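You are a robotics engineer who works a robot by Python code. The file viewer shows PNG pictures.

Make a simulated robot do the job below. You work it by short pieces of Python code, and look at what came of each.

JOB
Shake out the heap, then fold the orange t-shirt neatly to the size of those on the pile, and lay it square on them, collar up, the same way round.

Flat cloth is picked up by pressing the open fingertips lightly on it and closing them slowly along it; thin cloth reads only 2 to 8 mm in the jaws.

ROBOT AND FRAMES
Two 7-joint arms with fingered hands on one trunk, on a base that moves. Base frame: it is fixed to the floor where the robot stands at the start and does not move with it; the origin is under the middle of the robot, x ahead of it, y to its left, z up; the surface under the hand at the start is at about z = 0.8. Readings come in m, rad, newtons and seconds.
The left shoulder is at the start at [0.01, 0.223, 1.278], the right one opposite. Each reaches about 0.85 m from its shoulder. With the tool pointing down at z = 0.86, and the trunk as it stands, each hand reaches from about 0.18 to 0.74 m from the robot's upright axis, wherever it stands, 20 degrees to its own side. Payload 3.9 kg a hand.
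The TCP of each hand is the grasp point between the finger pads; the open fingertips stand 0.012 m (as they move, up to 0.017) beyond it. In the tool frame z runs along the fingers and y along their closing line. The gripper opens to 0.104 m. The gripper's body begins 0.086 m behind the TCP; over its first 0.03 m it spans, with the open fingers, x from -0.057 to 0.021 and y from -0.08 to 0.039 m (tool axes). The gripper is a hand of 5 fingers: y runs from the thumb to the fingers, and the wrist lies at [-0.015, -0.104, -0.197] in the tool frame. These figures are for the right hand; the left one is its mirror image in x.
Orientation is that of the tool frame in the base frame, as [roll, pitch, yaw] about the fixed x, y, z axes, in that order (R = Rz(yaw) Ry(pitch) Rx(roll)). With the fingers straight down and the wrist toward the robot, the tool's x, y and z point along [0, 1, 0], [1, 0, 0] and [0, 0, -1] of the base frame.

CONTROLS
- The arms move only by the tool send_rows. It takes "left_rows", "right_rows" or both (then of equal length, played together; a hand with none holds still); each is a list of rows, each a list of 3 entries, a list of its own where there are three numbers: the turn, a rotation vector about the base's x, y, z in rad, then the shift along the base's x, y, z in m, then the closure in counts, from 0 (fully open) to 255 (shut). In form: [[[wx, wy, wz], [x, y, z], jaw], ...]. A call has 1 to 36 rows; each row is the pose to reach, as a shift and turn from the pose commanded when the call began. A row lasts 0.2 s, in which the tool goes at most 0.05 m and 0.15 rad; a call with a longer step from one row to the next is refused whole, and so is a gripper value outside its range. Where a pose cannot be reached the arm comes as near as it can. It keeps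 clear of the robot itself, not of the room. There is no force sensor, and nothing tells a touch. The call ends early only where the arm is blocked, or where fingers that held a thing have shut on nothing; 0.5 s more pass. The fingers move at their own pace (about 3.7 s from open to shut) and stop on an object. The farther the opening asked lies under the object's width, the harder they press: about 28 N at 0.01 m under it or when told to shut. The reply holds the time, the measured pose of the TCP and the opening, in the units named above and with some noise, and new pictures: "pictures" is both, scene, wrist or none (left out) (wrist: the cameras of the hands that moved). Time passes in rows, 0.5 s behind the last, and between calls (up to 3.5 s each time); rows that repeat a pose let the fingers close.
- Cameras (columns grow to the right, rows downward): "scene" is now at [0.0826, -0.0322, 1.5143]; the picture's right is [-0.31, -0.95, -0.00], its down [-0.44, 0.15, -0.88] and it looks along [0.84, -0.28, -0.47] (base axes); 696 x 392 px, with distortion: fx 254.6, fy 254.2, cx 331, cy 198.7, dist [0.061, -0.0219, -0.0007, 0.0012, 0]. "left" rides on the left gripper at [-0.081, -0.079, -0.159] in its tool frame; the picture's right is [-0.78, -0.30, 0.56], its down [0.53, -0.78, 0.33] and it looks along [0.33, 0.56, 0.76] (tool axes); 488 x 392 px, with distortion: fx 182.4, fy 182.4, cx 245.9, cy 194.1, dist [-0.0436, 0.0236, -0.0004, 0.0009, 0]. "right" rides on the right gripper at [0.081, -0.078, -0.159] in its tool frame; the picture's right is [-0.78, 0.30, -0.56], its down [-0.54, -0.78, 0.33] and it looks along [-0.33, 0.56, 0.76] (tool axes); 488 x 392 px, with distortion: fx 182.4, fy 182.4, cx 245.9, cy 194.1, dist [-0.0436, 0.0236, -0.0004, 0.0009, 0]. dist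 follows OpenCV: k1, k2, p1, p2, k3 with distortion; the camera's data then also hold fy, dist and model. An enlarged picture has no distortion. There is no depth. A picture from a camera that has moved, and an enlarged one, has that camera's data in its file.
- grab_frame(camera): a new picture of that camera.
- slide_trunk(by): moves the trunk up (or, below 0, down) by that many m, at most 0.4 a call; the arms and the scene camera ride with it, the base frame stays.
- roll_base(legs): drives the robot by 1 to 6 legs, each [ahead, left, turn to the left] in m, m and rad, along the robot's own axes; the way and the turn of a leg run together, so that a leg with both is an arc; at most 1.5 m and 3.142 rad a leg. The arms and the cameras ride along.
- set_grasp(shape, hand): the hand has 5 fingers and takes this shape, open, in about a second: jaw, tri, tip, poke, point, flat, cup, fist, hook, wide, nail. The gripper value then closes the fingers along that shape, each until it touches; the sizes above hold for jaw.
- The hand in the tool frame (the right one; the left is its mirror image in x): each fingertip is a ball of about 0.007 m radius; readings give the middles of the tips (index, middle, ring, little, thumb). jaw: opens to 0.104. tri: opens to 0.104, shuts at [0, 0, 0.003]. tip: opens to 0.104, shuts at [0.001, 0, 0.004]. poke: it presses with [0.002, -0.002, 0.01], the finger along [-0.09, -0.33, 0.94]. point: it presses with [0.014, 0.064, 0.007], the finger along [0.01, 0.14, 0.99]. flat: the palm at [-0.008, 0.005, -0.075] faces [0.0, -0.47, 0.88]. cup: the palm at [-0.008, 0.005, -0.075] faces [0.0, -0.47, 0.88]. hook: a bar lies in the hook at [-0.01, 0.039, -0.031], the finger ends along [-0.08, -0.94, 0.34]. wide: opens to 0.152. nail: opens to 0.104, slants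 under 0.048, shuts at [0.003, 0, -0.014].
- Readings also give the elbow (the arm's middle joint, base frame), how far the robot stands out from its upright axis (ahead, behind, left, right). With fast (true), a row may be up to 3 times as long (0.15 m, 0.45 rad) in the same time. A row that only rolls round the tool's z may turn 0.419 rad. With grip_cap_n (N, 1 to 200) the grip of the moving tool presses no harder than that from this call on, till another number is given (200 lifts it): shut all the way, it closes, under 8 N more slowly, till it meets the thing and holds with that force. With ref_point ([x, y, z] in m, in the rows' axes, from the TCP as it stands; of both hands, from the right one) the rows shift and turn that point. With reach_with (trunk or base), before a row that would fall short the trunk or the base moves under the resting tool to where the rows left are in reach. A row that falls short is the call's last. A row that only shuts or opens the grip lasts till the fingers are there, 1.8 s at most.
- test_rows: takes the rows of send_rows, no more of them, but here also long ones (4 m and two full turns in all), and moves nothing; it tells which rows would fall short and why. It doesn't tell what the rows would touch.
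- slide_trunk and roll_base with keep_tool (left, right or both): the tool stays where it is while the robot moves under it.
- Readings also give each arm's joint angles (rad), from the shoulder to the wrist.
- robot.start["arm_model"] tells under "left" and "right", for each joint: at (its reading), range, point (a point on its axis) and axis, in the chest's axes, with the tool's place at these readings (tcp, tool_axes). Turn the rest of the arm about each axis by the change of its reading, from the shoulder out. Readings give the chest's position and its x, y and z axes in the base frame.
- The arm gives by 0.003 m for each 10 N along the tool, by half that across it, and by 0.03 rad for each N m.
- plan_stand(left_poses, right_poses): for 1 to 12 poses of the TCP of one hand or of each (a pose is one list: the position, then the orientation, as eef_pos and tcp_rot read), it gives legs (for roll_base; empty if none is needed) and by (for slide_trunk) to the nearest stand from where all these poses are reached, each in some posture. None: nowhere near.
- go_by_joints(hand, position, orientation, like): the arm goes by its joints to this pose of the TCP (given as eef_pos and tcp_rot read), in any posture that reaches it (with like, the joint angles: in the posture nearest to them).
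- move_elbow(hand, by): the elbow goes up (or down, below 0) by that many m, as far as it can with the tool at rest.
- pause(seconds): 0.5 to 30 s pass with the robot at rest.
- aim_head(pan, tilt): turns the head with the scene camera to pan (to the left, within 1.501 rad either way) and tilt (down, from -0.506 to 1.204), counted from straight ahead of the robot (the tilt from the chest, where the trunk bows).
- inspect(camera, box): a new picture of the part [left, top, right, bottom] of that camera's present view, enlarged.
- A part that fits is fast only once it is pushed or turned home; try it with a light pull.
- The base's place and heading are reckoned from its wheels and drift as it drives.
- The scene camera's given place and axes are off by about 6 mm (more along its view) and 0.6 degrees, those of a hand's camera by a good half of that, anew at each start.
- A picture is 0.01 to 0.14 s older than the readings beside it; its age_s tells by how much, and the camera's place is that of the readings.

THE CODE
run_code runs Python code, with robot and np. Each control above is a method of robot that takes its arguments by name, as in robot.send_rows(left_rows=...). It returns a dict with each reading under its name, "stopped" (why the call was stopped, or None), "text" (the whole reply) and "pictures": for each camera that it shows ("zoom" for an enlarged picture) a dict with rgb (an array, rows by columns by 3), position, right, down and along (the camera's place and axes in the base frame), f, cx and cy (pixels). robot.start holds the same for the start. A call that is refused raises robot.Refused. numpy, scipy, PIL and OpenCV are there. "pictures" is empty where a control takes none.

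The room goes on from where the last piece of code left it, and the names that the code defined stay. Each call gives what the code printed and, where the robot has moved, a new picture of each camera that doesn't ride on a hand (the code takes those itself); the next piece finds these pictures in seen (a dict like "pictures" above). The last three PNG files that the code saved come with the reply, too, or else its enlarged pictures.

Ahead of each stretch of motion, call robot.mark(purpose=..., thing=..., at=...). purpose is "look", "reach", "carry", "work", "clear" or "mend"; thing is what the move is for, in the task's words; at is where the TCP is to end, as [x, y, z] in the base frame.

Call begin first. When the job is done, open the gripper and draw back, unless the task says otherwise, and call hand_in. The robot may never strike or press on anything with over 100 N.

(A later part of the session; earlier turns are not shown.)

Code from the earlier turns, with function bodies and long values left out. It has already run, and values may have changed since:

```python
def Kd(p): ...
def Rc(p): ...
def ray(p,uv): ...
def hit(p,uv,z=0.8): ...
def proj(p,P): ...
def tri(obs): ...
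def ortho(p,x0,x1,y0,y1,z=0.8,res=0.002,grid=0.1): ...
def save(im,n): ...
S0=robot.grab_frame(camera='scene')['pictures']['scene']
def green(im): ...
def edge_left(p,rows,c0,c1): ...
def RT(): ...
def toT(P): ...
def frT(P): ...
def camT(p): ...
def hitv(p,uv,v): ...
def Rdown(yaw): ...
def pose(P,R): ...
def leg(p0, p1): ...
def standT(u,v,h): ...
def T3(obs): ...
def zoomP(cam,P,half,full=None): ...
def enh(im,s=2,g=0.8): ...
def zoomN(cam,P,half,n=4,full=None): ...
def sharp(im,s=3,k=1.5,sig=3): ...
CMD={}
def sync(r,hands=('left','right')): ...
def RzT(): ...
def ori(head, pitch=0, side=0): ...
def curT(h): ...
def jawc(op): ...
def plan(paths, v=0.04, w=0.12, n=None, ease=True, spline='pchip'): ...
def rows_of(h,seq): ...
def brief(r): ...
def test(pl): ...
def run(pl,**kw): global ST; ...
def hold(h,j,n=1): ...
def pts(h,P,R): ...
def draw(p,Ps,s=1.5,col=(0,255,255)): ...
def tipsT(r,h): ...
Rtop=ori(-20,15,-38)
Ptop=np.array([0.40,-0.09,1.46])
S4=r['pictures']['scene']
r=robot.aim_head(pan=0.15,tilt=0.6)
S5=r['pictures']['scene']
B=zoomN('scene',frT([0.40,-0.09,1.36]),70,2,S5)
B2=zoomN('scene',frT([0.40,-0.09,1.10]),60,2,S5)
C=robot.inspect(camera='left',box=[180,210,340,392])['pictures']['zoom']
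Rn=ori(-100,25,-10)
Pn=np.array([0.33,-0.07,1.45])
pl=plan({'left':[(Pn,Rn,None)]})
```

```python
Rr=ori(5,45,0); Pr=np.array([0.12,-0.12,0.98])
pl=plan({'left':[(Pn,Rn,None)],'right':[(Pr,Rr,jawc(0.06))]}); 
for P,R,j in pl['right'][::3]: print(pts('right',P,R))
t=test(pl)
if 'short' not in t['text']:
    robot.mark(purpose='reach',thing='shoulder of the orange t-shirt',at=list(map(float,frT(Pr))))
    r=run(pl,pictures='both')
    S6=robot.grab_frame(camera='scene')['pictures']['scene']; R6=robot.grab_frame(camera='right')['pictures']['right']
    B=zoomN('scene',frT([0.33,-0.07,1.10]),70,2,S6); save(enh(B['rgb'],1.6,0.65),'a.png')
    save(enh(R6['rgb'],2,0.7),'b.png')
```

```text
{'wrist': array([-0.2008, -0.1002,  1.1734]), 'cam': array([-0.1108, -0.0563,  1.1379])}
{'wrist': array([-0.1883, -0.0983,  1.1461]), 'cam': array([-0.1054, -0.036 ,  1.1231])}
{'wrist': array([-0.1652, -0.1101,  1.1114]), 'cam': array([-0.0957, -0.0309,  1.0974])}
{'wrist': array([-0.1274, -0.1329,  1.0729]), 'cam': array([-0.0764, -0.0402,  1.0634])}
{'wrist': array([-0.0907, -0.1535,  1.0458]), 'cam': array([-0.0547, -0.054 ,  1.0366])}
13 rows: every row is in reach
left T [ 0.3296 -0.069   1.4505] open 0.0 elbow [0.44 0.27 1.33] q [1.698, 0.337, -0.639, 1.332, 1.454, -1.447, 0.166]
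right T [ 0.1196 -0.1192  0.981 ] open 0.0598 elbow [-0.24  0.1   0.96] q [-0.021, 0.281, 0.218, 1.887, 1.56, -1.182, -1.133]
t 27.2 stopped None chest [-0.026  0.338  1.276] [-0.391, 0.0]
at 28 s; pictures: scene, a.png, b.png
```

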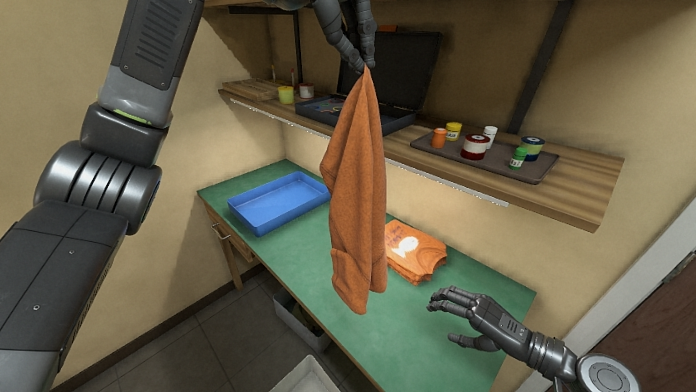

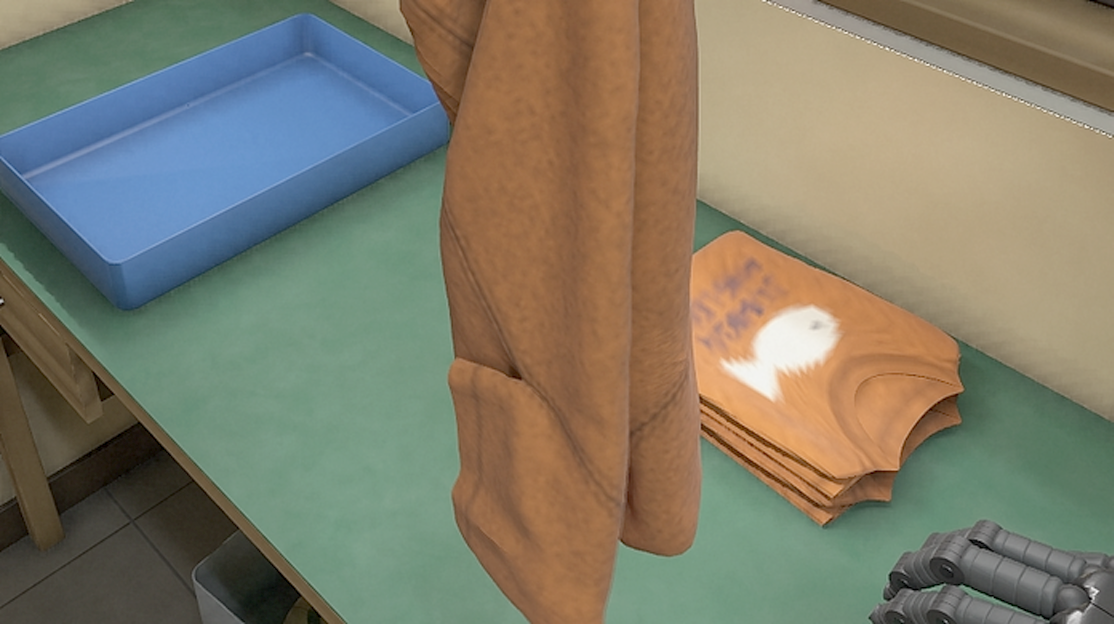

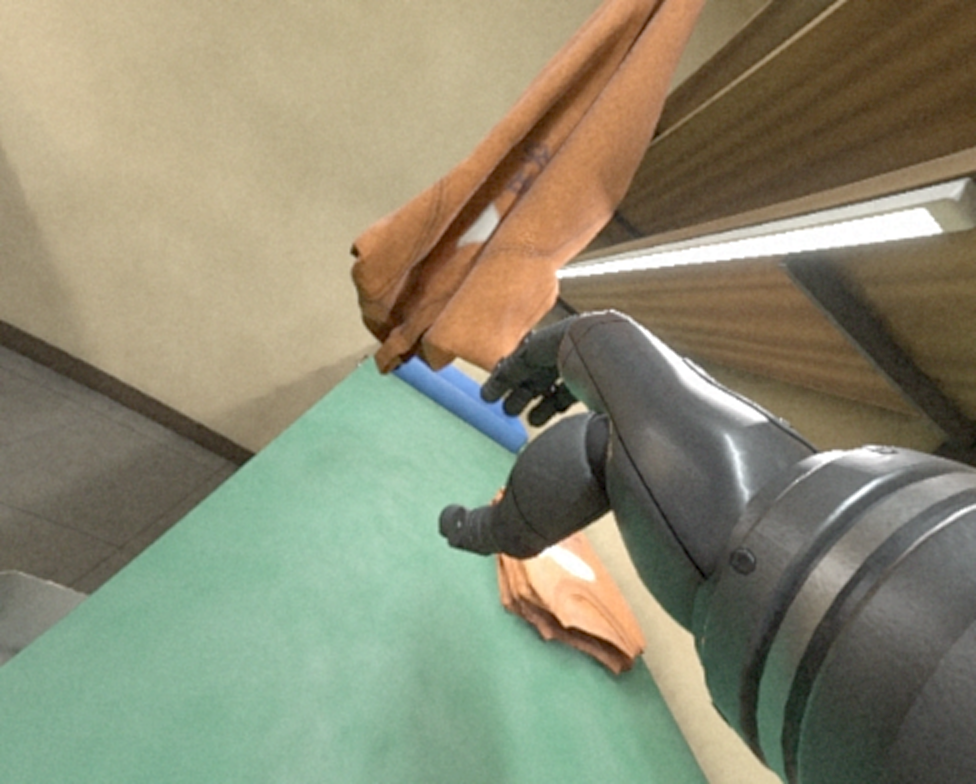

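```python
S6=robot.grab_frame(camera='scene')['pictures']['scene']; R6=robot.grab_frame(camera='right')['pictures']['right']
r=robot.pause(seconds=1.5)
S6b=robot.grab_frame(camera='scene')['pictures']['scene']; R6b=robot.grab_frame(camera='right')['pictures']['right']
print(np.abs(S6['rgb'].astype(int)-S6b['rgb']).max(2).__gt__(40).sum())
A=robot.inspect(camera='right',box=[165,85,305,205])['pictures']['zoom']; save(enh(A['rgb'],2,0.8),'a.png')
B=robot.inspect(camera='scene',box=[300,215,420,330])['pictures']['zoom']; save(enh(B['rgb'],1.6,0.65),'b.png')
C=robot.grab_frame(camera='left')['pictures']['left']; save(enh(C['rgb'],2,0.7),'c.png')
```

```text
1216
at 30 s; pictures: scene, a.png, b.png, c.png
```

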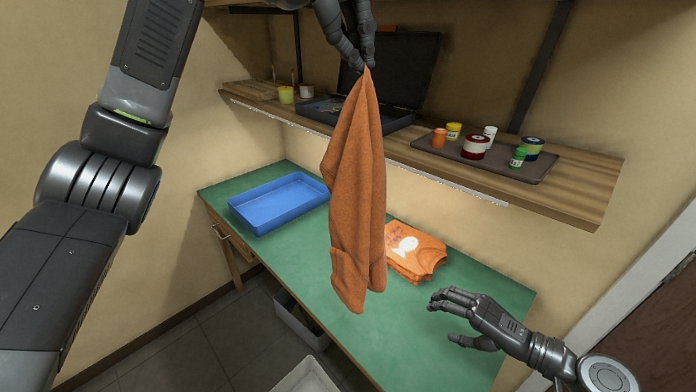

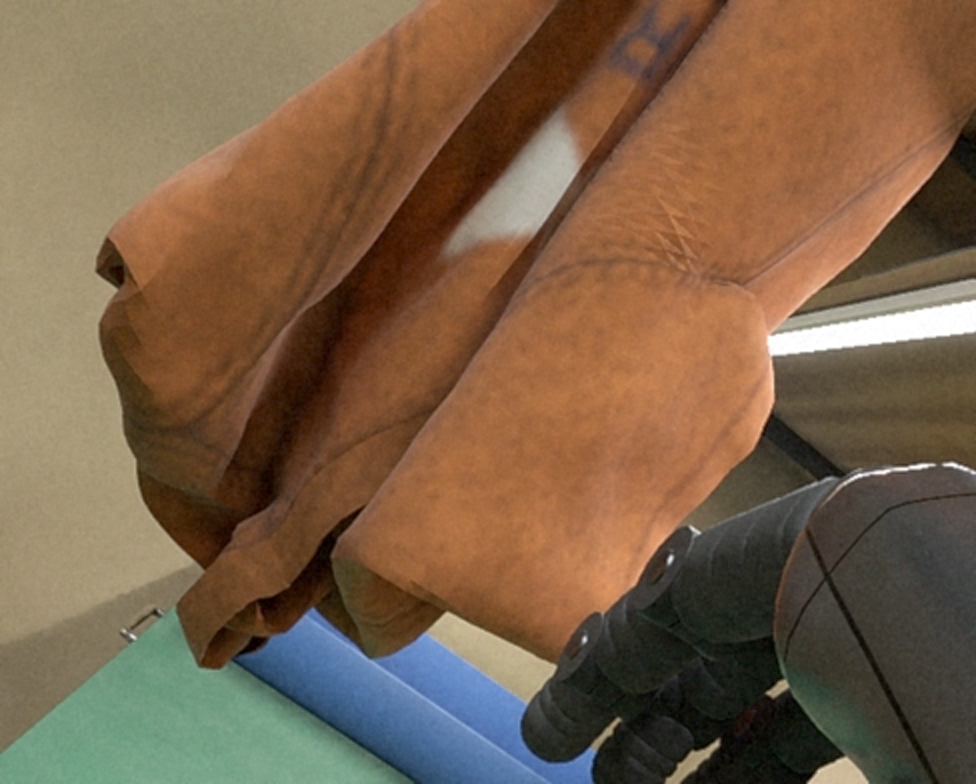

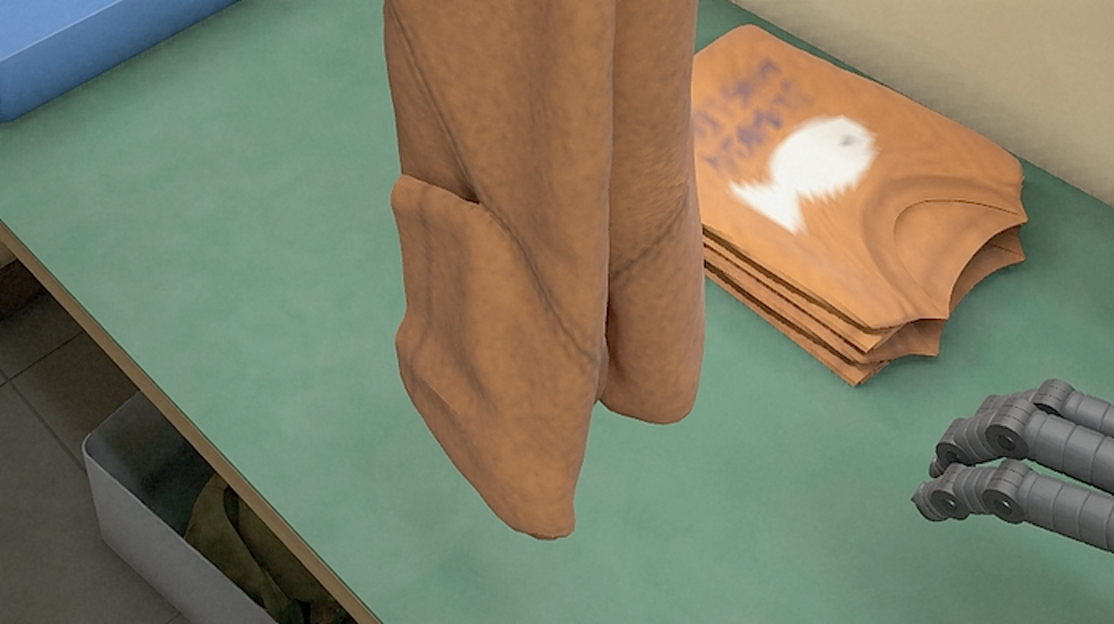

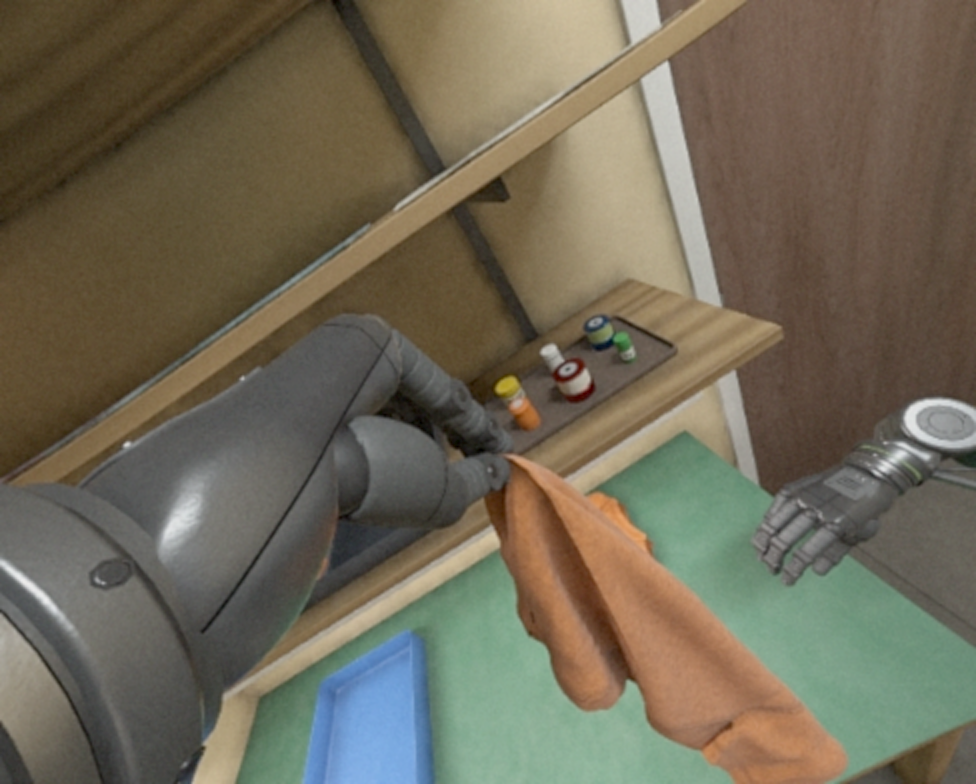

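```python
def epi(p,uv,q,ts):
    d=ray(p,uv)[0]; P=np.array(p['position'])+np.outer(ts,d); return toT(P),proj(q,P)
for uv in [(335,555),(370,655),(745,288),(540,275),(210,665),(110,240)]:
    P,w=epi(A,np.array(uv)/2,B,np.arange(0.30,0.47,0.02))
    print(uv); print(np.c_[P,w*1.6].round(3))
```

```text
(335, 555)
[[  0.241  -0.06    0.993 660.896 443.188]
 [  0.261  -0.06    0.99  624.016 416.606]
 [  0.281  -0.06    0.987 588.829 391.244]
 [  0.301  -0.061   0.984 555.221 367.021]
 [  0.32   -0.061   0.981 523.089 343.861]
 [  0.34   -0.062   0.978 492.337 321.696]
 [  0.36   -0.062   0.975 462.878 300.463]
 [  0.38   -0.063   0.972 434.633 280.104]
 [  0.399  -0.063   0.969 407.527 260.567]]
(370, 655)
[[  0.237  -0.081   0.978 695.776 441.122]
 [  0.257  -0.083   0.974 661.457 415.29 ]
 [  0.276  -0.084   0.97  628.794 390.704]
 [  0.296  -0.086   0.966 597.67  367.276]
 [  0.315  -0.088   0.962 567.978 344.926]
 [  0.335  -0.09    0.958 539.622 323.582]
 [  0.354  -0.092   0.954 512.514 303.177]
 [  0.374  -0.094   0.95  486.572 283.65 ]
 [  0.393  -0.096   0.946 461.724 264.947]]
(745, 288)
[[  0.233  -0.101   1.104 776.333 216.138]
 [  0.252  -0.104   1.108 741.466 176.976]
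 [  0.272  -0.107   1.113 707.972 139.357]
 [  0.291  -0.111   1.117 675.774 103.193]
 [  0.31   -0.114   1.122 644.796  68.4  ]
 [  0.329  -0.117   1.126 614.971  34.901]
 [  0.349  -0.12    1.13  586.236   2.627]
 [  0.368  -0.124   1.135 558.532 -28.489]
 [  0.387  -0.127   1.139 531.804 -58.509]]
(540, 275)
[[  0.242  -0.061   1.077 684.588 306.038]
 [  0.262  -0.061   1.08  645.41  270.796]
 [  0.282  -0.062   1.082 607.763 236.931]
 [  0.301  -0.062   1.085 571.558 204.365]
 [  0.321  -0.063   1.088 536.716 173.023]
 [  0.341  -0.063   1.09  503.159 142.837]
 [  0.361  -0.064   1.093 470.819 113.746]
 [  0.381  -0.064   1.096 439.63   85.691]
 [  0.4    -0.065   1.098 409.531  58.617]]
(210, 665)
[[  0.233  -0.05    0.954 653.098 525.193]
 [  0.252  -0.05    0.949 616.662 502.501]
 [  0.271  -0.05    0.943 581.956 480.886]
 [  0.291  -0.05    0.938 548.858 460.273]
 [  0.31   -0.05    0.932 517.259 440.594]
 [  0.329  -0.05    0.926 487.06  421.787]
 [  0.348  -0.049   0.921 458.17  403.795]
 [  0.367  -0.049   0.915 430.505 386.566]
 [  0.387  -0.049   0.91  403.99  370.052]]
(110, 240)
[[  0.235   0.02    1.023 545.033 533.968]
 [  0.255   0.025   1.022 497.81  508.143]
 [  0.274   0.03    1.021 452.287 483.247]
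 [  0.294   0.035   1.02  408.374 459.232]
 [  0.313   0.04    1.019 365.986 436.051]
 [  0.332   0.045   1.018 325.047 413.662]
 [  0.352   0.049   1.017 285.482 392.025]
 [  0.371   0.054   1.016 247.224 371.102]
 [  0.39    0.059   1.015 210.209 350.859]]
at 30 s; pictures: none, as the robot has not moved
```

```python
print(toT(hit(B,np.array([(670,422),(700,390),(605,400)])/1.6,0.99)))
Rg=ori(70,0,-90); Pg=np.array([0.268,-0.074,1.005]); print(Rg.as_matrix(),pts('right',Pg,Rg))
pre=Pg-0.075*Rg.apply([0,0,1])
Rf=ori(15,15,30); Pf=np.array([0.22,-0.06,1.42]); print(pts('right',Pf,Rf))
pl=plan({'right':[(pre,Rg,jawc(0.055)),(Pg,Rg,None),([0.2,-0.06,1.2],ori(45,10,-30),None),(Pf,Rf,None)]}); test(pl)
for P,R,j in pl['right'][::3]: print(P,pts('right',P,R))
```

```text
[[ 0.2463 -0.0723  0.99  ]
 [ 0.2475 -0.0945  0.99  ]
 [ 0.272  -0.0605  0.99  ]]
[[-0.      0.342   0.9397]
 [ 0.      0.9397 -0.342 ]
 [-1.      0.     -0.    ]] {'wrist': array([ 0.0473, -0.1044,  1.02  ]), 'cam': array([ 0.0916, -0.0939,  0.924 ])}
{'wrist': array([ 0.111 , -0.2046,  1.5506]), 'cam': array([ 0.1042, -0.1007,  1.5717])}
35 rows: every row is in reach
[ 0.1201 -0.1123  0.9817] {'wrist': array([-0.0913, -0.1443,  1.0461]), 'cam': array([-0.0561, -0.0451,  1.0319])}
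[ 0.1247 -0.0775  0.9908] {'wrist': array([-0.0903, -0.1022,  1.0454]), 'cam': array([-0.0584, -0.0108,  1.0016])}
[ 0.1368 -0.0583  0.9979] {'wrist': array([-0.0813, -0.0798,  1.0405]), 'cam': array([-0.0492, -0.0058,  0.9713])}
[ 0.157  -0.0502  1.0026] {'wrist': array([-0.0631, -0.0727,  1.0326]), 'cam': array([-0.0276, -0.0234,  0.9455])}
[ 0.1859 -0.0484  1.0048] {'wrist': array([-0.0349, -0.0761,  1.0232]), 'cam': array([ 0.0068, -0.0557,  0.9277])}
[ 0.268 -0.074  1.005] {'wrist': array([ 0.0473, -0.1037,  1.0218]), 'cam': array([ 0.0907, -0.0926,  0.9255])}
[ 0.2503 -0.0704  1.04  ] {'wrist': array([ 0.0383, -0.0883,  1.1077]), 'cam': array([ 0.0582, -0.058 ,  1.0079])}
[ 0.2186 -0.0638  1.1155] {'wrist': array([ 0.0286, -0.0827,  1.2314]), 'cam': array([ 0.0275, -0.0314,  1.1384])}
[ 0.2001 -0.06    1.1955] {'wrist': array([ 0.0429, -0.0926,  1.3507]), 'cam': array([ 0.0257, -0.0211,  1.2741])}
[ 0.2006 -0.06    1.2656] {'wrist': array([ 0.0643, -0.1293,  1.4282]), 'cam': array([ 0.0442, -0.0369,  1.3799])}
[ 0.2055 -0.06    1.3396] {'wrist': array([ 0.0855, -0.1683,  1.4936]), 'cam': array([ 0.069 , -0.0644,  1.479 ])}
[ 0.2177 -0.06    1.4107] {'wrist': array([ 0.1079, -0.2009,  1.5447]), 'cam': array([ 0.0996, -0.0964,  1.5618])}
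at 30 s; pictures: scene
```

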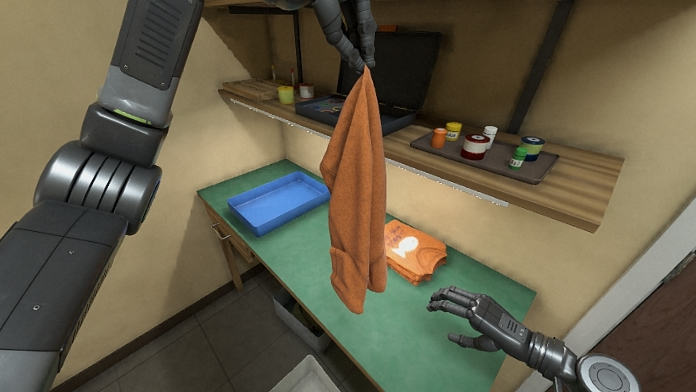

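```python
pre=Pg-0.085*Rg.apply([0,0,1])+[0,-0.01,0]
robot.mark(purpose='reach',thing='right shoulder of the orange t-shirt',at=list(map(float,frT(Pg))))
r=run(plan({'right':[(pre,Rg,jawc(0.05))]}),pictures='both')
R7=r['pictures']['right']; S7=r['pictures']['scene']
A7=zoomP('right',frT(Pg),70,R7); B7=zoomP('scene',frT(Pg),45,S7)
M=np.vstack([Pg,tipsT(r,'right')])
save(draw(A7,M,2),'a.png'); save(draw(B7,M),'b.png')
```

```text
left T [ 0.3298 -0.0685  1.4506] open 0.0 elbow [0.44 0.27 1.33] q [1.698, 0.337, -0.639, 1.332, 1.454, -1.447, 0.164]
right T [ 0.1875 -0.0538  1.006 ] open 0.051 elbow [-0.24  0.13  0.96] q [-0.094, 0.22, -0.01, 1.957, 1.66, -1.112, -2.833]
t 33.4 stopped None chest [-0.026  0.339  1.276] [-0.391, 0.0]
at 33 s; pictures: scene, a.png, b.png
```

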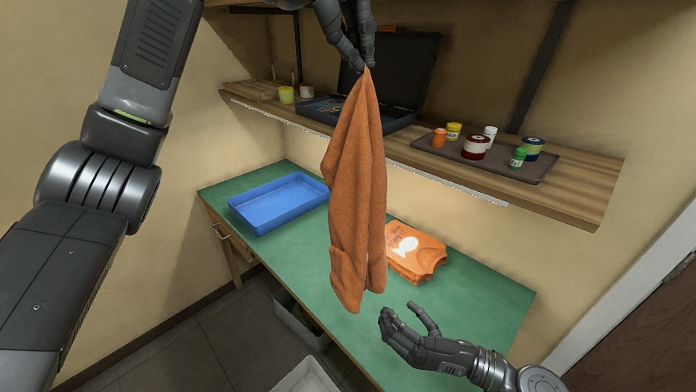

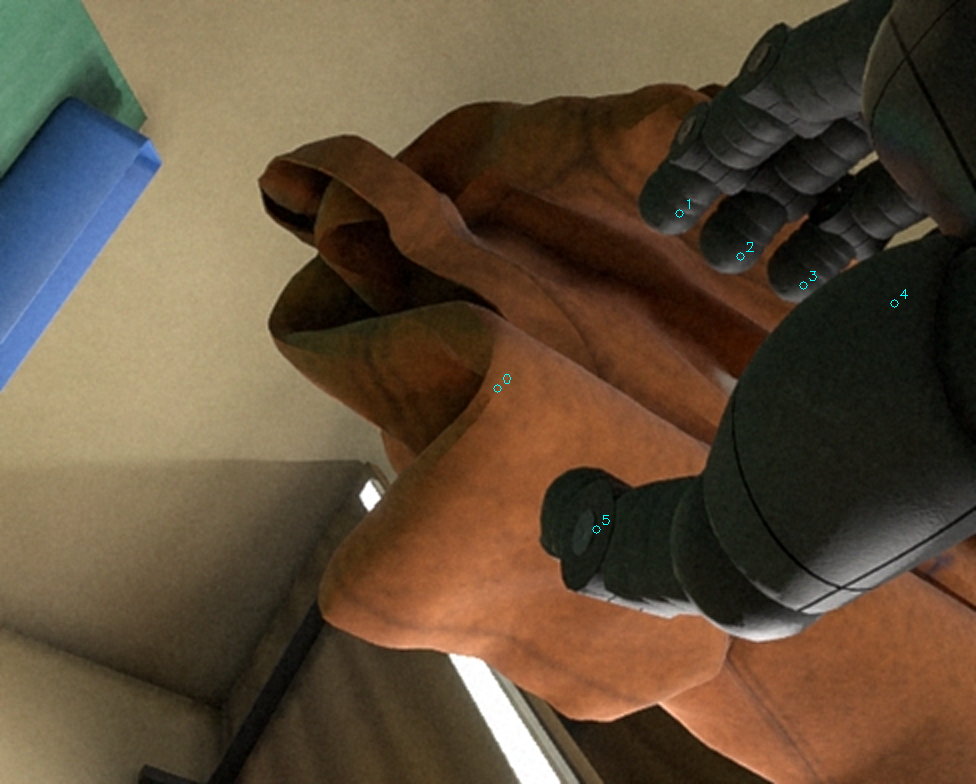

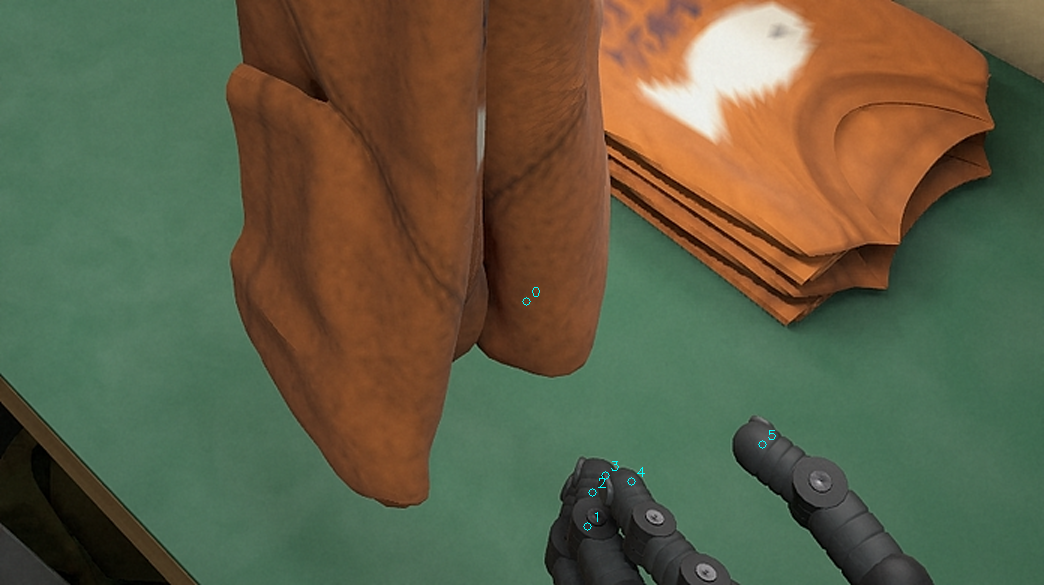

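```python
def T2(*o): return T3([(p,np.array(uv,float)/s) for p,uv,s in o])
print('ridge',T2((A,(335,555),2),(A7,(498,322),2)),T2((A,(335,555),2),(A7,(498,322),2),(B7,(560,376),1.5)))
print('inner fold',T2((A,(370,657),2),(A7,(272,330),2)))
print('collar tip',T2((A,(205,667),2),(A7,(262,185),2)))
print('collar front',T2((A,(240,525),2),(A7,(440,195),2)))
print('armpit',T2((A,(747,288),2),(A7,(728,645),2)))
for z in (0.985,0.995): print(toT(hit(A7,np.array([(498,322),(480,400),(420,460),(325,605),(440,303),(375,320)])/2,z)))
```

```text
ridge (array([ 0.2509, -0.06  ,  0.9917]), array([0.0003, 0.0003])) (array([ 0.2449, -0.0618,  0.9924]), array([0.0022, 0.0025, 0.004 ]))
inner fold (array([ 0.3395, -0.0913,  0.9567]), array([0.0002, 0.0002]))
collar tip (array([ 0.3142, -0.0529,  0.9299]), array([0.0042, 0.0042]))
collar front (array([ 0.3111, -0.0335,  0.9734]), array([0.0003, 0.0003]))
armpit (array([ 0.2871, -0.109 ,  1.1164]), array([0.0014, 0.0014]))
[[ 0.2268 -0.0616  0.985 ]
 [ 0.2094 -0.0773  0.985 ]
 [ 0.2251 -0.0939  0.985 ]
 [ 0.2319 -0.128   0.985 ]
 [ 0.2868 -0.0619  0.985 ]
 [ 0.3591 -0.0745  0.985 ]]
[[ 0.2625 -0.0598  0.995 ]
 [ 0.2422 -0.0781  0.995 ]
 [ 0.2604 -0.0975  0.995 ]
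 [ 0.2683 -0.1371  0.995 ]
 [ 0.3323 -0.0602  0.995 ]
 [ 0.4165 -0.0748  0.995 ]]
at 33 s; pictures: none, as the robot has not moved
```

```python
Rg=ori(64,0,-90); Pg=np.array([0.265,-0.077,1.006])
robot.mark(purpose='reach',thing='right shoulder of the orange t-shirt',at=list(map(float,frT(Pg))))
pl=plan({'right':[(Pg,Rg,jawc(0.046))]},v=0.025); pl['right']+=[(Pg,Rg,255)]
r=run(pl,pictures='both')
R8=r['pictures']['right']; S8=r['pictures']['scene']
A8=zoomP('right',frT(Pg),60,R8); B8=zoomP('scene',frT(Pg),45,S8)
save(enh(A8['rgb'],2,0.7),'a.png'); save(enh(B8['rgb'],1.5,0.7),'b.png')
```

```text
left T [ 0.3299 -0.0687  1.4507] open 0.0 elbow [0.44 0.27 1.33] q [1.698, 0.337, -0.639, 1.333, 1.454, -1.447, 0.166]
right T [ 0.2648 -0.0759  1.0067] open 0.0 elbow [-0.2   0.09  0.96] q [0.084, 0.23, -0.241, 1.824, 1.564, -0.824, -2.765]
t 37.4 stopped None chest [-0.026  0.338  1.277] [-0.391, 0.0]
at 38 s; pictures: scene, a.png, b.png
```

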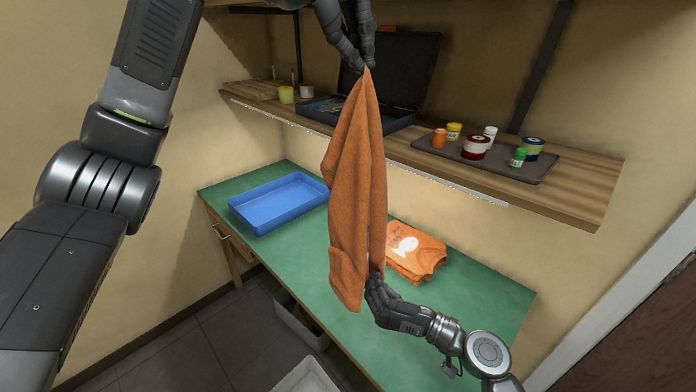

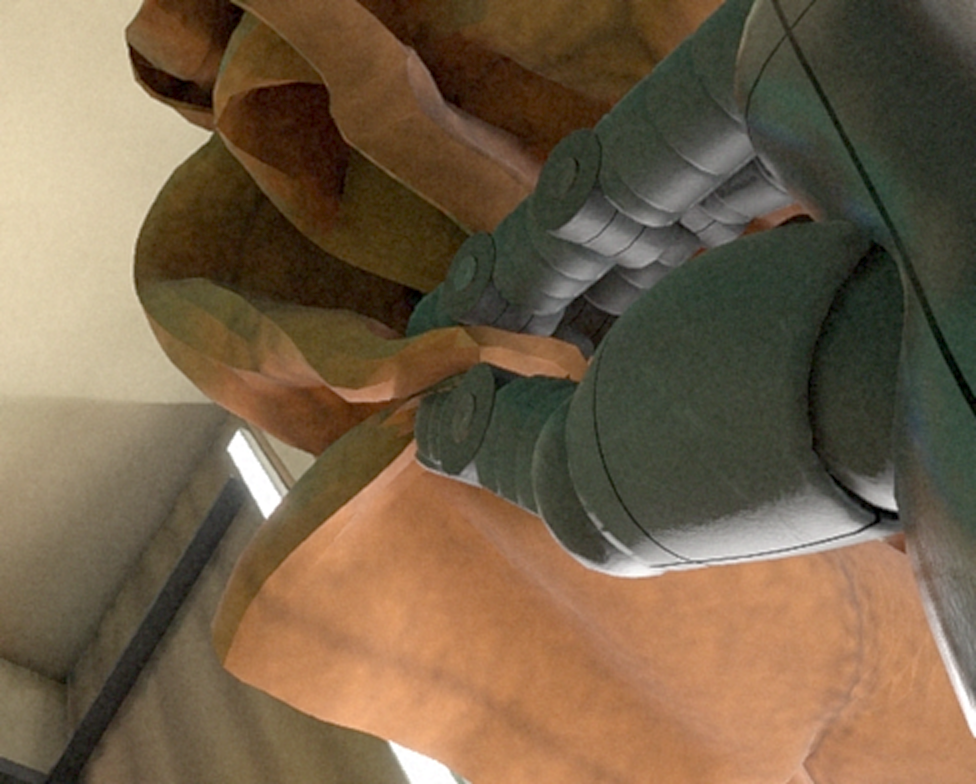

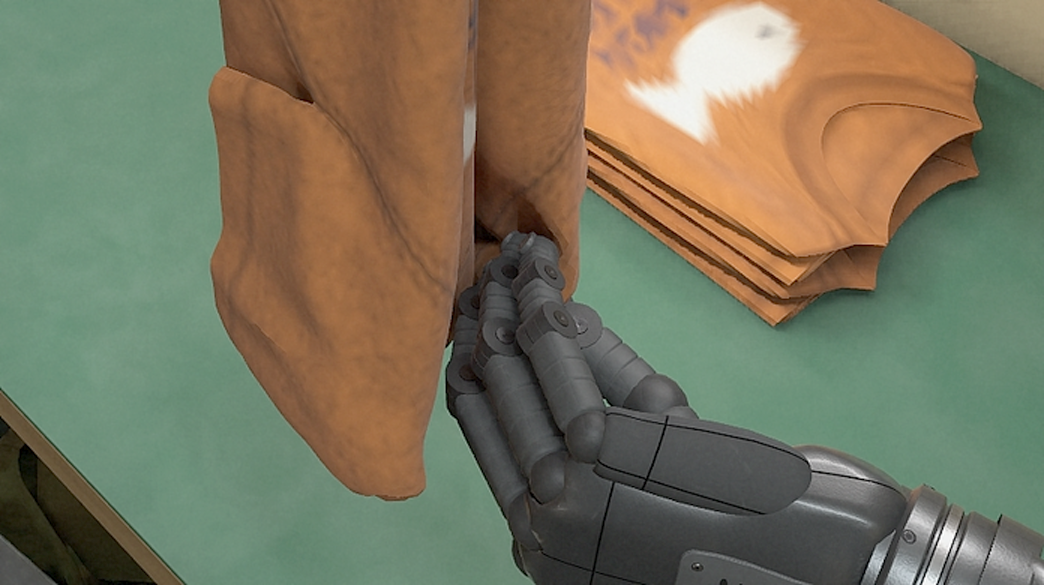

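```python
Rf=ori(-5,20,35); Pf=np.array([0.20,-0.04,1.40])
Rl=ori(-135,50,0); Pl=np.array([0.46,-0.03,1.14])
pl=plan({'right':[([0.16,-0.06,1.19],ori(35,10,-30),None),(Pf,Rf,None)],'left':[([0.47,-0.05,1.32],ori(-118,38,-5),None),(Pl,Rl,None)]})
for a,b in zip(pl['right'][::2],pl['left'][::2]): print(np.linalg.norm(a[0]-b[0]).round(3),pts('right',*a[:2]),pts('left',*b[:2]))
t=test(pl)
if 'short' not in t['text']:
    robot.mark(purpose='work',thing='orange t-shirt: turn it upright',at=list(map(float,frT(Pf))))
    r=run(pl,pictures='scene')
```

```text
0.438 {'wrist': array([ 0.0339, -0.0799,  1.0378]), 'cam': array([ 0.0757, -0.0708,  0.9406])} {'wrist': array([0.422 , 0.0955, 1.5718]), 'cam': array([0.3167, 0.0835, 1.5637])}
0.402 {'wrist': array([ 0.0062, -0.0663,  1.1065]), 'cam': array([ 0.0349, -0.0435,  1.0068])} {'wrist': array([0.4739, 0.1011, 1.5396]), 'cam': array([0.3681, 0.0945, 1.5321])}
0.38 {'wrist': array([-0.011 , -0.0585,  1.1761]), 'cam': array([ 0.0058, -0.021 ,  1.0781])} {'wrist': array([0.5207, 0.1057, 1.5055]), 'cam': array([0.4147, 0.1046, 1.4982])}
0.366 {'wrist': array([-0.0163, -0.0569,  1.2448]), 'cam': array([-0.0099, -0.0044,  1.1527])} {'wrist': array([0.559 , 0.1094, 1.4695]), 'cam': array([0.4531, 0.1138, 1.4622])}
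0.35 {'wrist': array([-0.0088, -0.0613,  1.3109]), 'cam': array([-0.0104,  0.0057,  1.2284])} {'wrist': array([0.5851, 0.1121, 1.4319]), 'cam': array([0.4796, 0.122 , 1.4244])}
0.326 {'wrist': array([ 0.0032, -0.0752,  1.365 ]), 'cam': array([-0.0005,  0.0064,  1.2971])} {'wrist': array([0.597 , 0.114 , 1.3927]), 'cam': array([0.4921, 0.129 , 1.3853])}
0.31 {'wrist': array([ 0.0067, -0.0958,  1.4037]), 'cam': array([ 0.0073, -0.0012,  1.3554])} {'wrist': array([0.6056, 0.1153, 1.3511]), 'cam': array([0.5014, 0.1349, 1.3445])}
0.308 {'wrist': array([ 0.0113, -0.1153,  1.4379]), 'cam': array([ 0.0175, -0.0126,  1.4114])} {'wrist': array([0.6132, 0.1157, 1.3073]), 'cam': array([0.5099, 0.14  , 1.3013])}
0.321 {'wrist': array([ 0.0186, -0.1325,  1.4679]), 'cam': array([ 0.0314, -0.0271,  1.4643])} {'wrist': array([0.6193, 0.1154, 1.2615]), 'cam': array([0.5172, 0.1443, 1.2559])}
0.348 {'wrist': array([ 0.0305, -0.1461,  1.4945]), 'cam': array([ 0.0504, -0.0435,  1.5136])} {'wrist': array([0.6234, 0.1143, 1.2138]), 'cam': array([0.5227, 0.1477, 1.2085])}
0.368 {'wrist': array([ 0.0397, -0.1517,  1.508 ]), 'cam': array([ 0.0637, -0.053 ,  1.539 ])} {'wrist': array([0.6246, 0.1134, 1.187 ]), 'cam': array([0.5248, 0.1493, 1.1817])}
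21 rows: every row is in reach
left T [ 0.4589 -0.0288  1.1408] open 0.0 elbow [0.43 0.34 1.11] q [0.909, 0.431, -0.264, 1.047, 1.986, -1.492, -1.239]
right T [ 0.1993 -0.0392  1.4012] open 0.0 elbow [-0.07 -0.14  1.23] q [1.344, 0.349, -0.241, 1.695, 1.604, -1.686, 0.51]
t 43.5 stopped None chest [-0.025  0.338  1.277] [-0.391, 0.0]
at 44 s; pictures: scene
```

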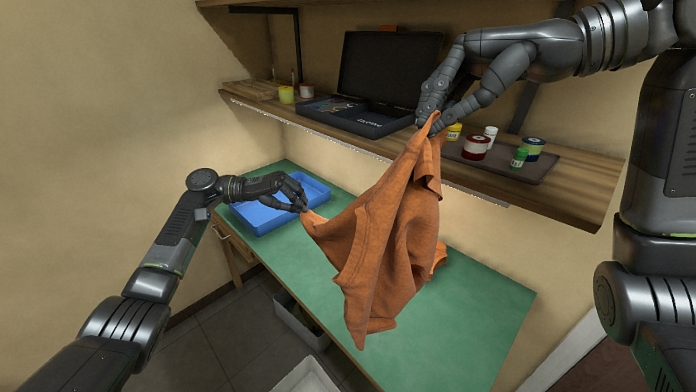

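```python
robot.mark(purpose='clear',thing='hem of the orange t-shirt',at=list(map(float,CMD['left'][0])))
r=run({'left':hold('left',jawc(0.05))},pictures='none')
r=robot.pause(seconds=1.5)
S9=robot.grab_frame(camera='scene')['pictures']['scene']; L9=robot.grab_frame(camera='left')['pictures']['left']; R9=robot.grab_frame(camera='right')['pictures']['right']
B9=zoomN('scene',frT([0.2,-0.04,1.2]),115,2,S9); save(enh(B9['rgb'],1.8,0.65),'a.png')
save(enh(L9['rgb'],2,0.7),'b.png'); save(enh(R9['rgb'],2,0.7),'c.png')
```

```text
left T [ 0.459  -0.0288  1.1409] open 0.0502 elbow [0.43 0.34 1.11] q [0.909, 0.431, -0.264, 1.045, 1.986, -1.492, -1.239]
right T [ 0.1993 -0.0392  1.4011] open 0.0 elbow [-0.07 -0.14  1.23] q [1.344, 0.349, -0.243, 1.695, 1.604, -1.686, 0.51]
t 44.9 stopped None chest [-0.025  0.338  1.277] [-0.391, 0.0]
at 47 s; pictures: scene, a.png, b.png, c.png
```

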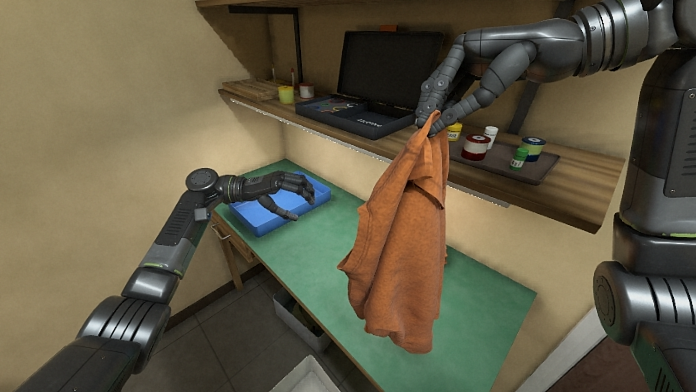

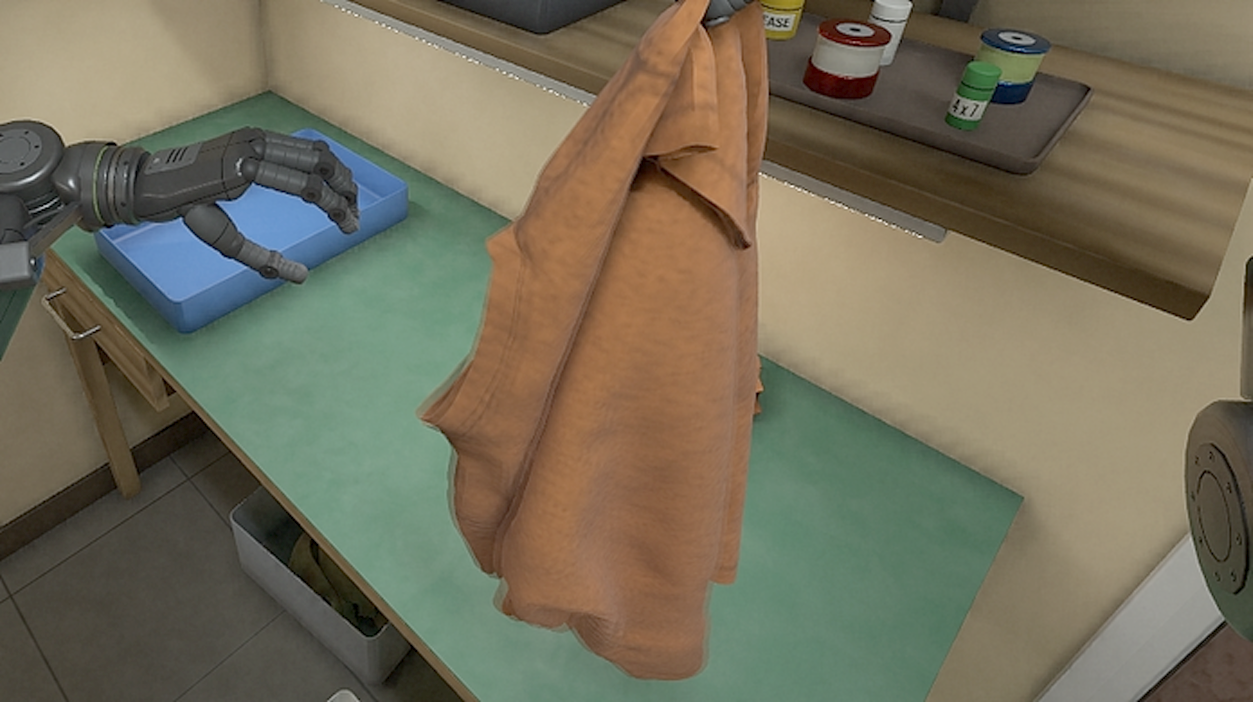

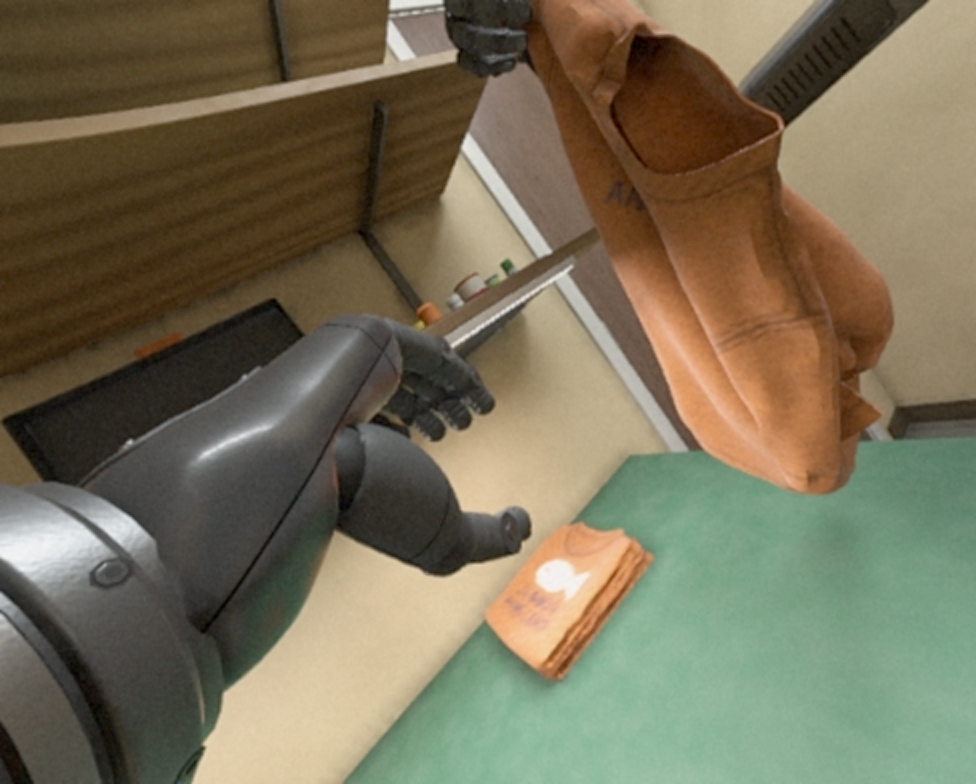

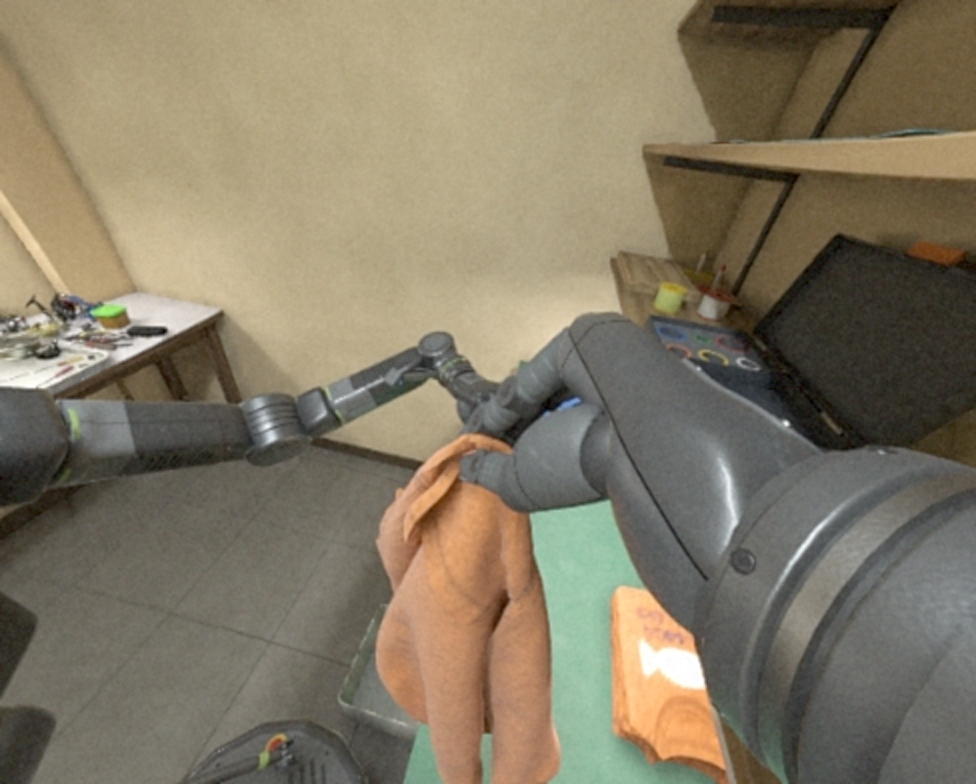

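```python
A=robot.inspect(camera='left',box=[300,40,470,255])['pictures']['zoom']; save(enh(A['rgb'],2.2,0.7),'a.png')
B=robot.inspect(camera='scene',box=[310,225,420,345])['pictures']['zoom']; save(enh(B['rgb'],2,0.6),'b.png')
print(A['f'],B['f'])
```

```text
326.2 839.6
at 50 s; pictures: a.png, b.png
```

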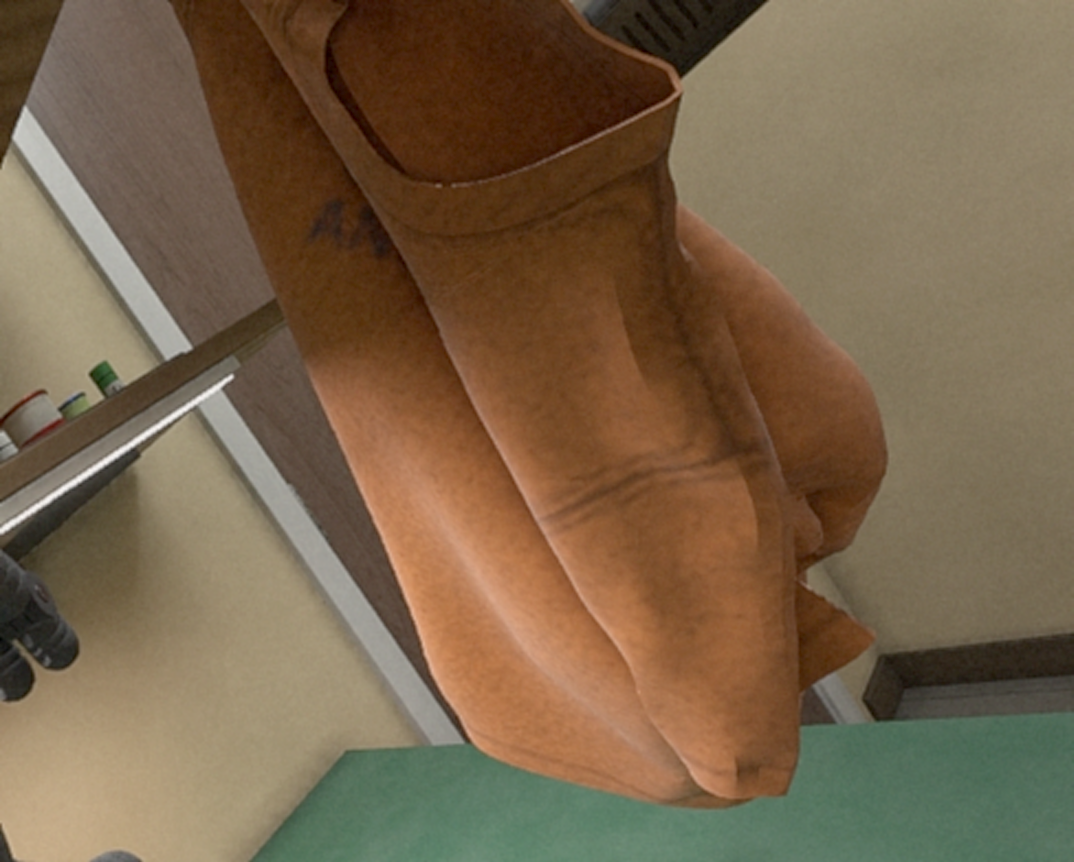

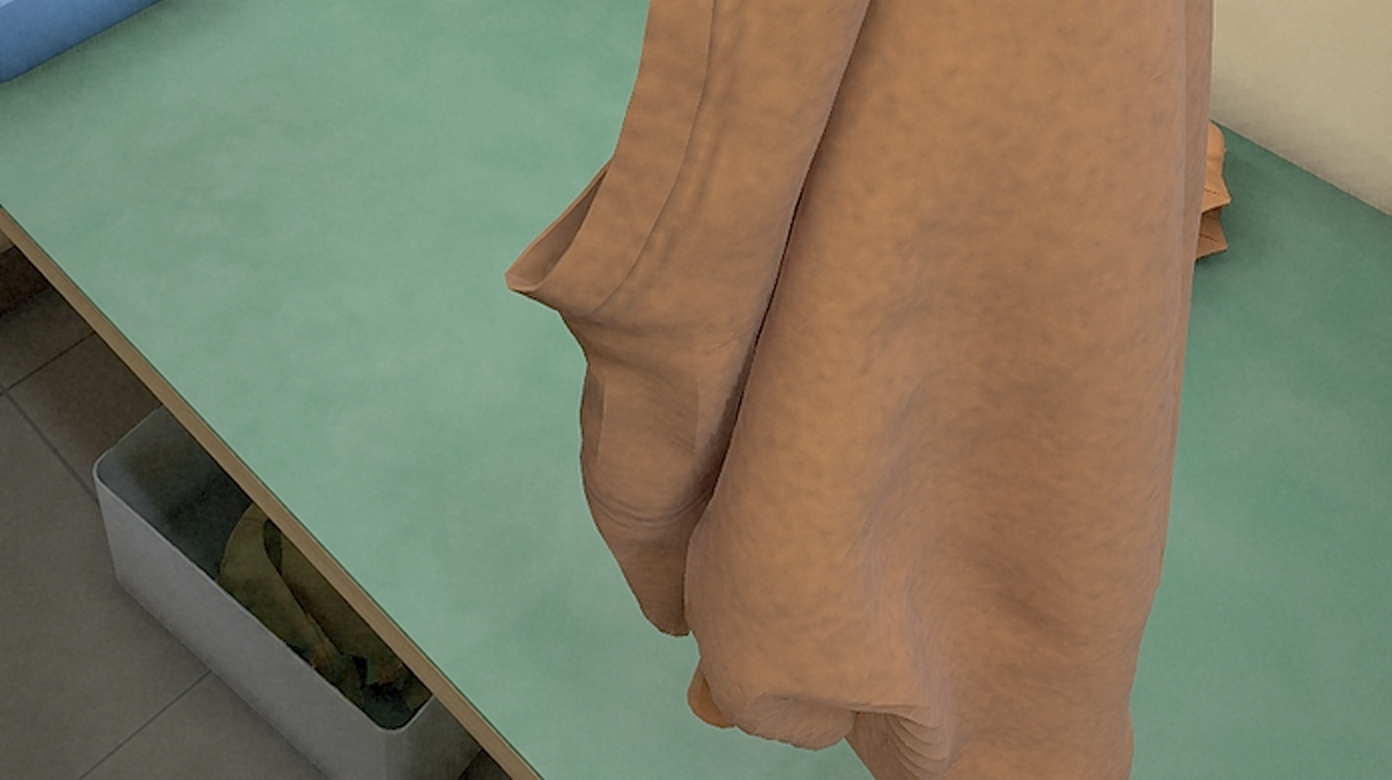

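```python
print('HPS',T2((A,(680,85),2.2),(B,(508,280),2)))
print('collar base',T2((A,(662,165),2.2),(B,(562,312),2)))
for uv in [(742,455),(780,470),(640,475),(545,525),(738,785),(790,790)]:
    P,w=epi(A,np.array(uv)/2.2,B,np.arange(0.27,0.40,0.015))
    print(uv); print(np.c_[P,w*2].round(3))
```

```text
HPS (array([0.2493, 0.0698, 1.1883]), array([0.0008, 0.0008]))
collar base (array([0.2428, 0.057 , 1.173 ]), array([0.0015, 0.0015]))
(742, 455)
[[  0.285   0.053   1.098 461.882 383.37 ]
 [  0.272   0.047   1.093 506.926 411.463]
 [  0.259   0.042   1.089 552.416 439.833]
 [  0.246   0.037   1.084 598.359 468.485]
 [  0.233   0.031   1.079 644.76  497.424]
 [  0.219   0.026   1.075 691.628 526.653]
 [  0.206   0.02    1.07  738.968 556.177]
 [  0.193   0.015   1.066 786.789 586.001]
 [  0.18    0.01    1.061 835.098 616.129]]
(780, 470)
[[  0.286   0.058   1.091 447.183 408.499]
 [  0.273   0.053   1.086 491.195 438.024]
 [  0.26    0.048   1.081 535.627 467.831]
 [  0.246   0.043   1.076 580.483 497.923]
 [  0.233   0.038   1.071 625.771 528.304]
 [  0.22    0.033   1.066 671.497 558.979]
 [  0.207   0.027   1.061 717.667 589.951]
 [  0.194   0.022   1.056 764.287 621.226]
 [  0.181   0.017   1.05  811.365 652.808]]
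(640, 475)
[[  0.292   0.033   1.105 495.985 316.761]
 [  0.279   0.026   1.1   541.945 340.217]
 [  0.267   0.02    1.096 588.229 363.838]
 [  0.254   0.013   1.092 634.84  387.626]
 [  0.241   0.007   1.087 681.782 411.582]
 [  0.228   0.      1.083 729.058 435.71 ]
 [  0.215  -0.006   1.079 776.673 460.009]
 [  0.202  -0.013   1.075 824.628 484.483]
 [  0.19   -0.019   1.07  872.929 509.133]]
(545, 525)
[[  0.306   0.01    1.104 520.534 251.658]
 [  0.293   0.002   1.1   565.883 270.402]
 [  0.281  -0.006   1.095 611.328 289.186]
 [  0.269  -0.013   1.091 656.871 308.009]
 [  0.257  -0.021   1.087 702.51  326.873]
 [  0.245  -0.029   1.082 748.247 345.777]
 [  0.233  -0.037   1.078 794.082 364.722]
 [  0.221  -0.044   1.074 840.016 383.707]
 [  0.209  -0.052   1.069 886.047 402.733]]
(738, 785)
[[  0.335   0.034   1.026 404.725 395.431]
 [  0.325   0.027   1.017 439.969 419.868]
 [  0.315   0.021   1.009 474.944 444.119]
 [  0.304   0.014   1.    509.653 468.185]
 [  0.294   0.008   0.991 544.098 492.068]
 [  0.283   0.001   0.983 578.283 515.771]
 [  0.273  -0.005   0.974 612.21  539.295]
 [  0.262  -0.012   0.966 645.883 562.643]
 [  0.252  -0.018   0.957 679.304 585.816]]
(790, 790)
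[[  0.333   0.043   1.022 389.041 422.159]
 [  0.322   0.037   1.014 423.767 448.19 ]
 [  0.312   0.031   1.005 458.255 474.043]
 [  0.301   0.025   0.996 492.509 499.72 ]
 [  0.291   0.019   0.987 526.53  525.223]
 [  0.28    0.013   0.978 560.321 550.553]
 [  0.27    0.007   0.969 593.884 575.712]
 [  0.259   0.001   0.961 627.222 600.702]
 [  0.249  -0.005   0.952 660.336 625.525]]
at 50 s; pictures: none, as the robot has not moved
```

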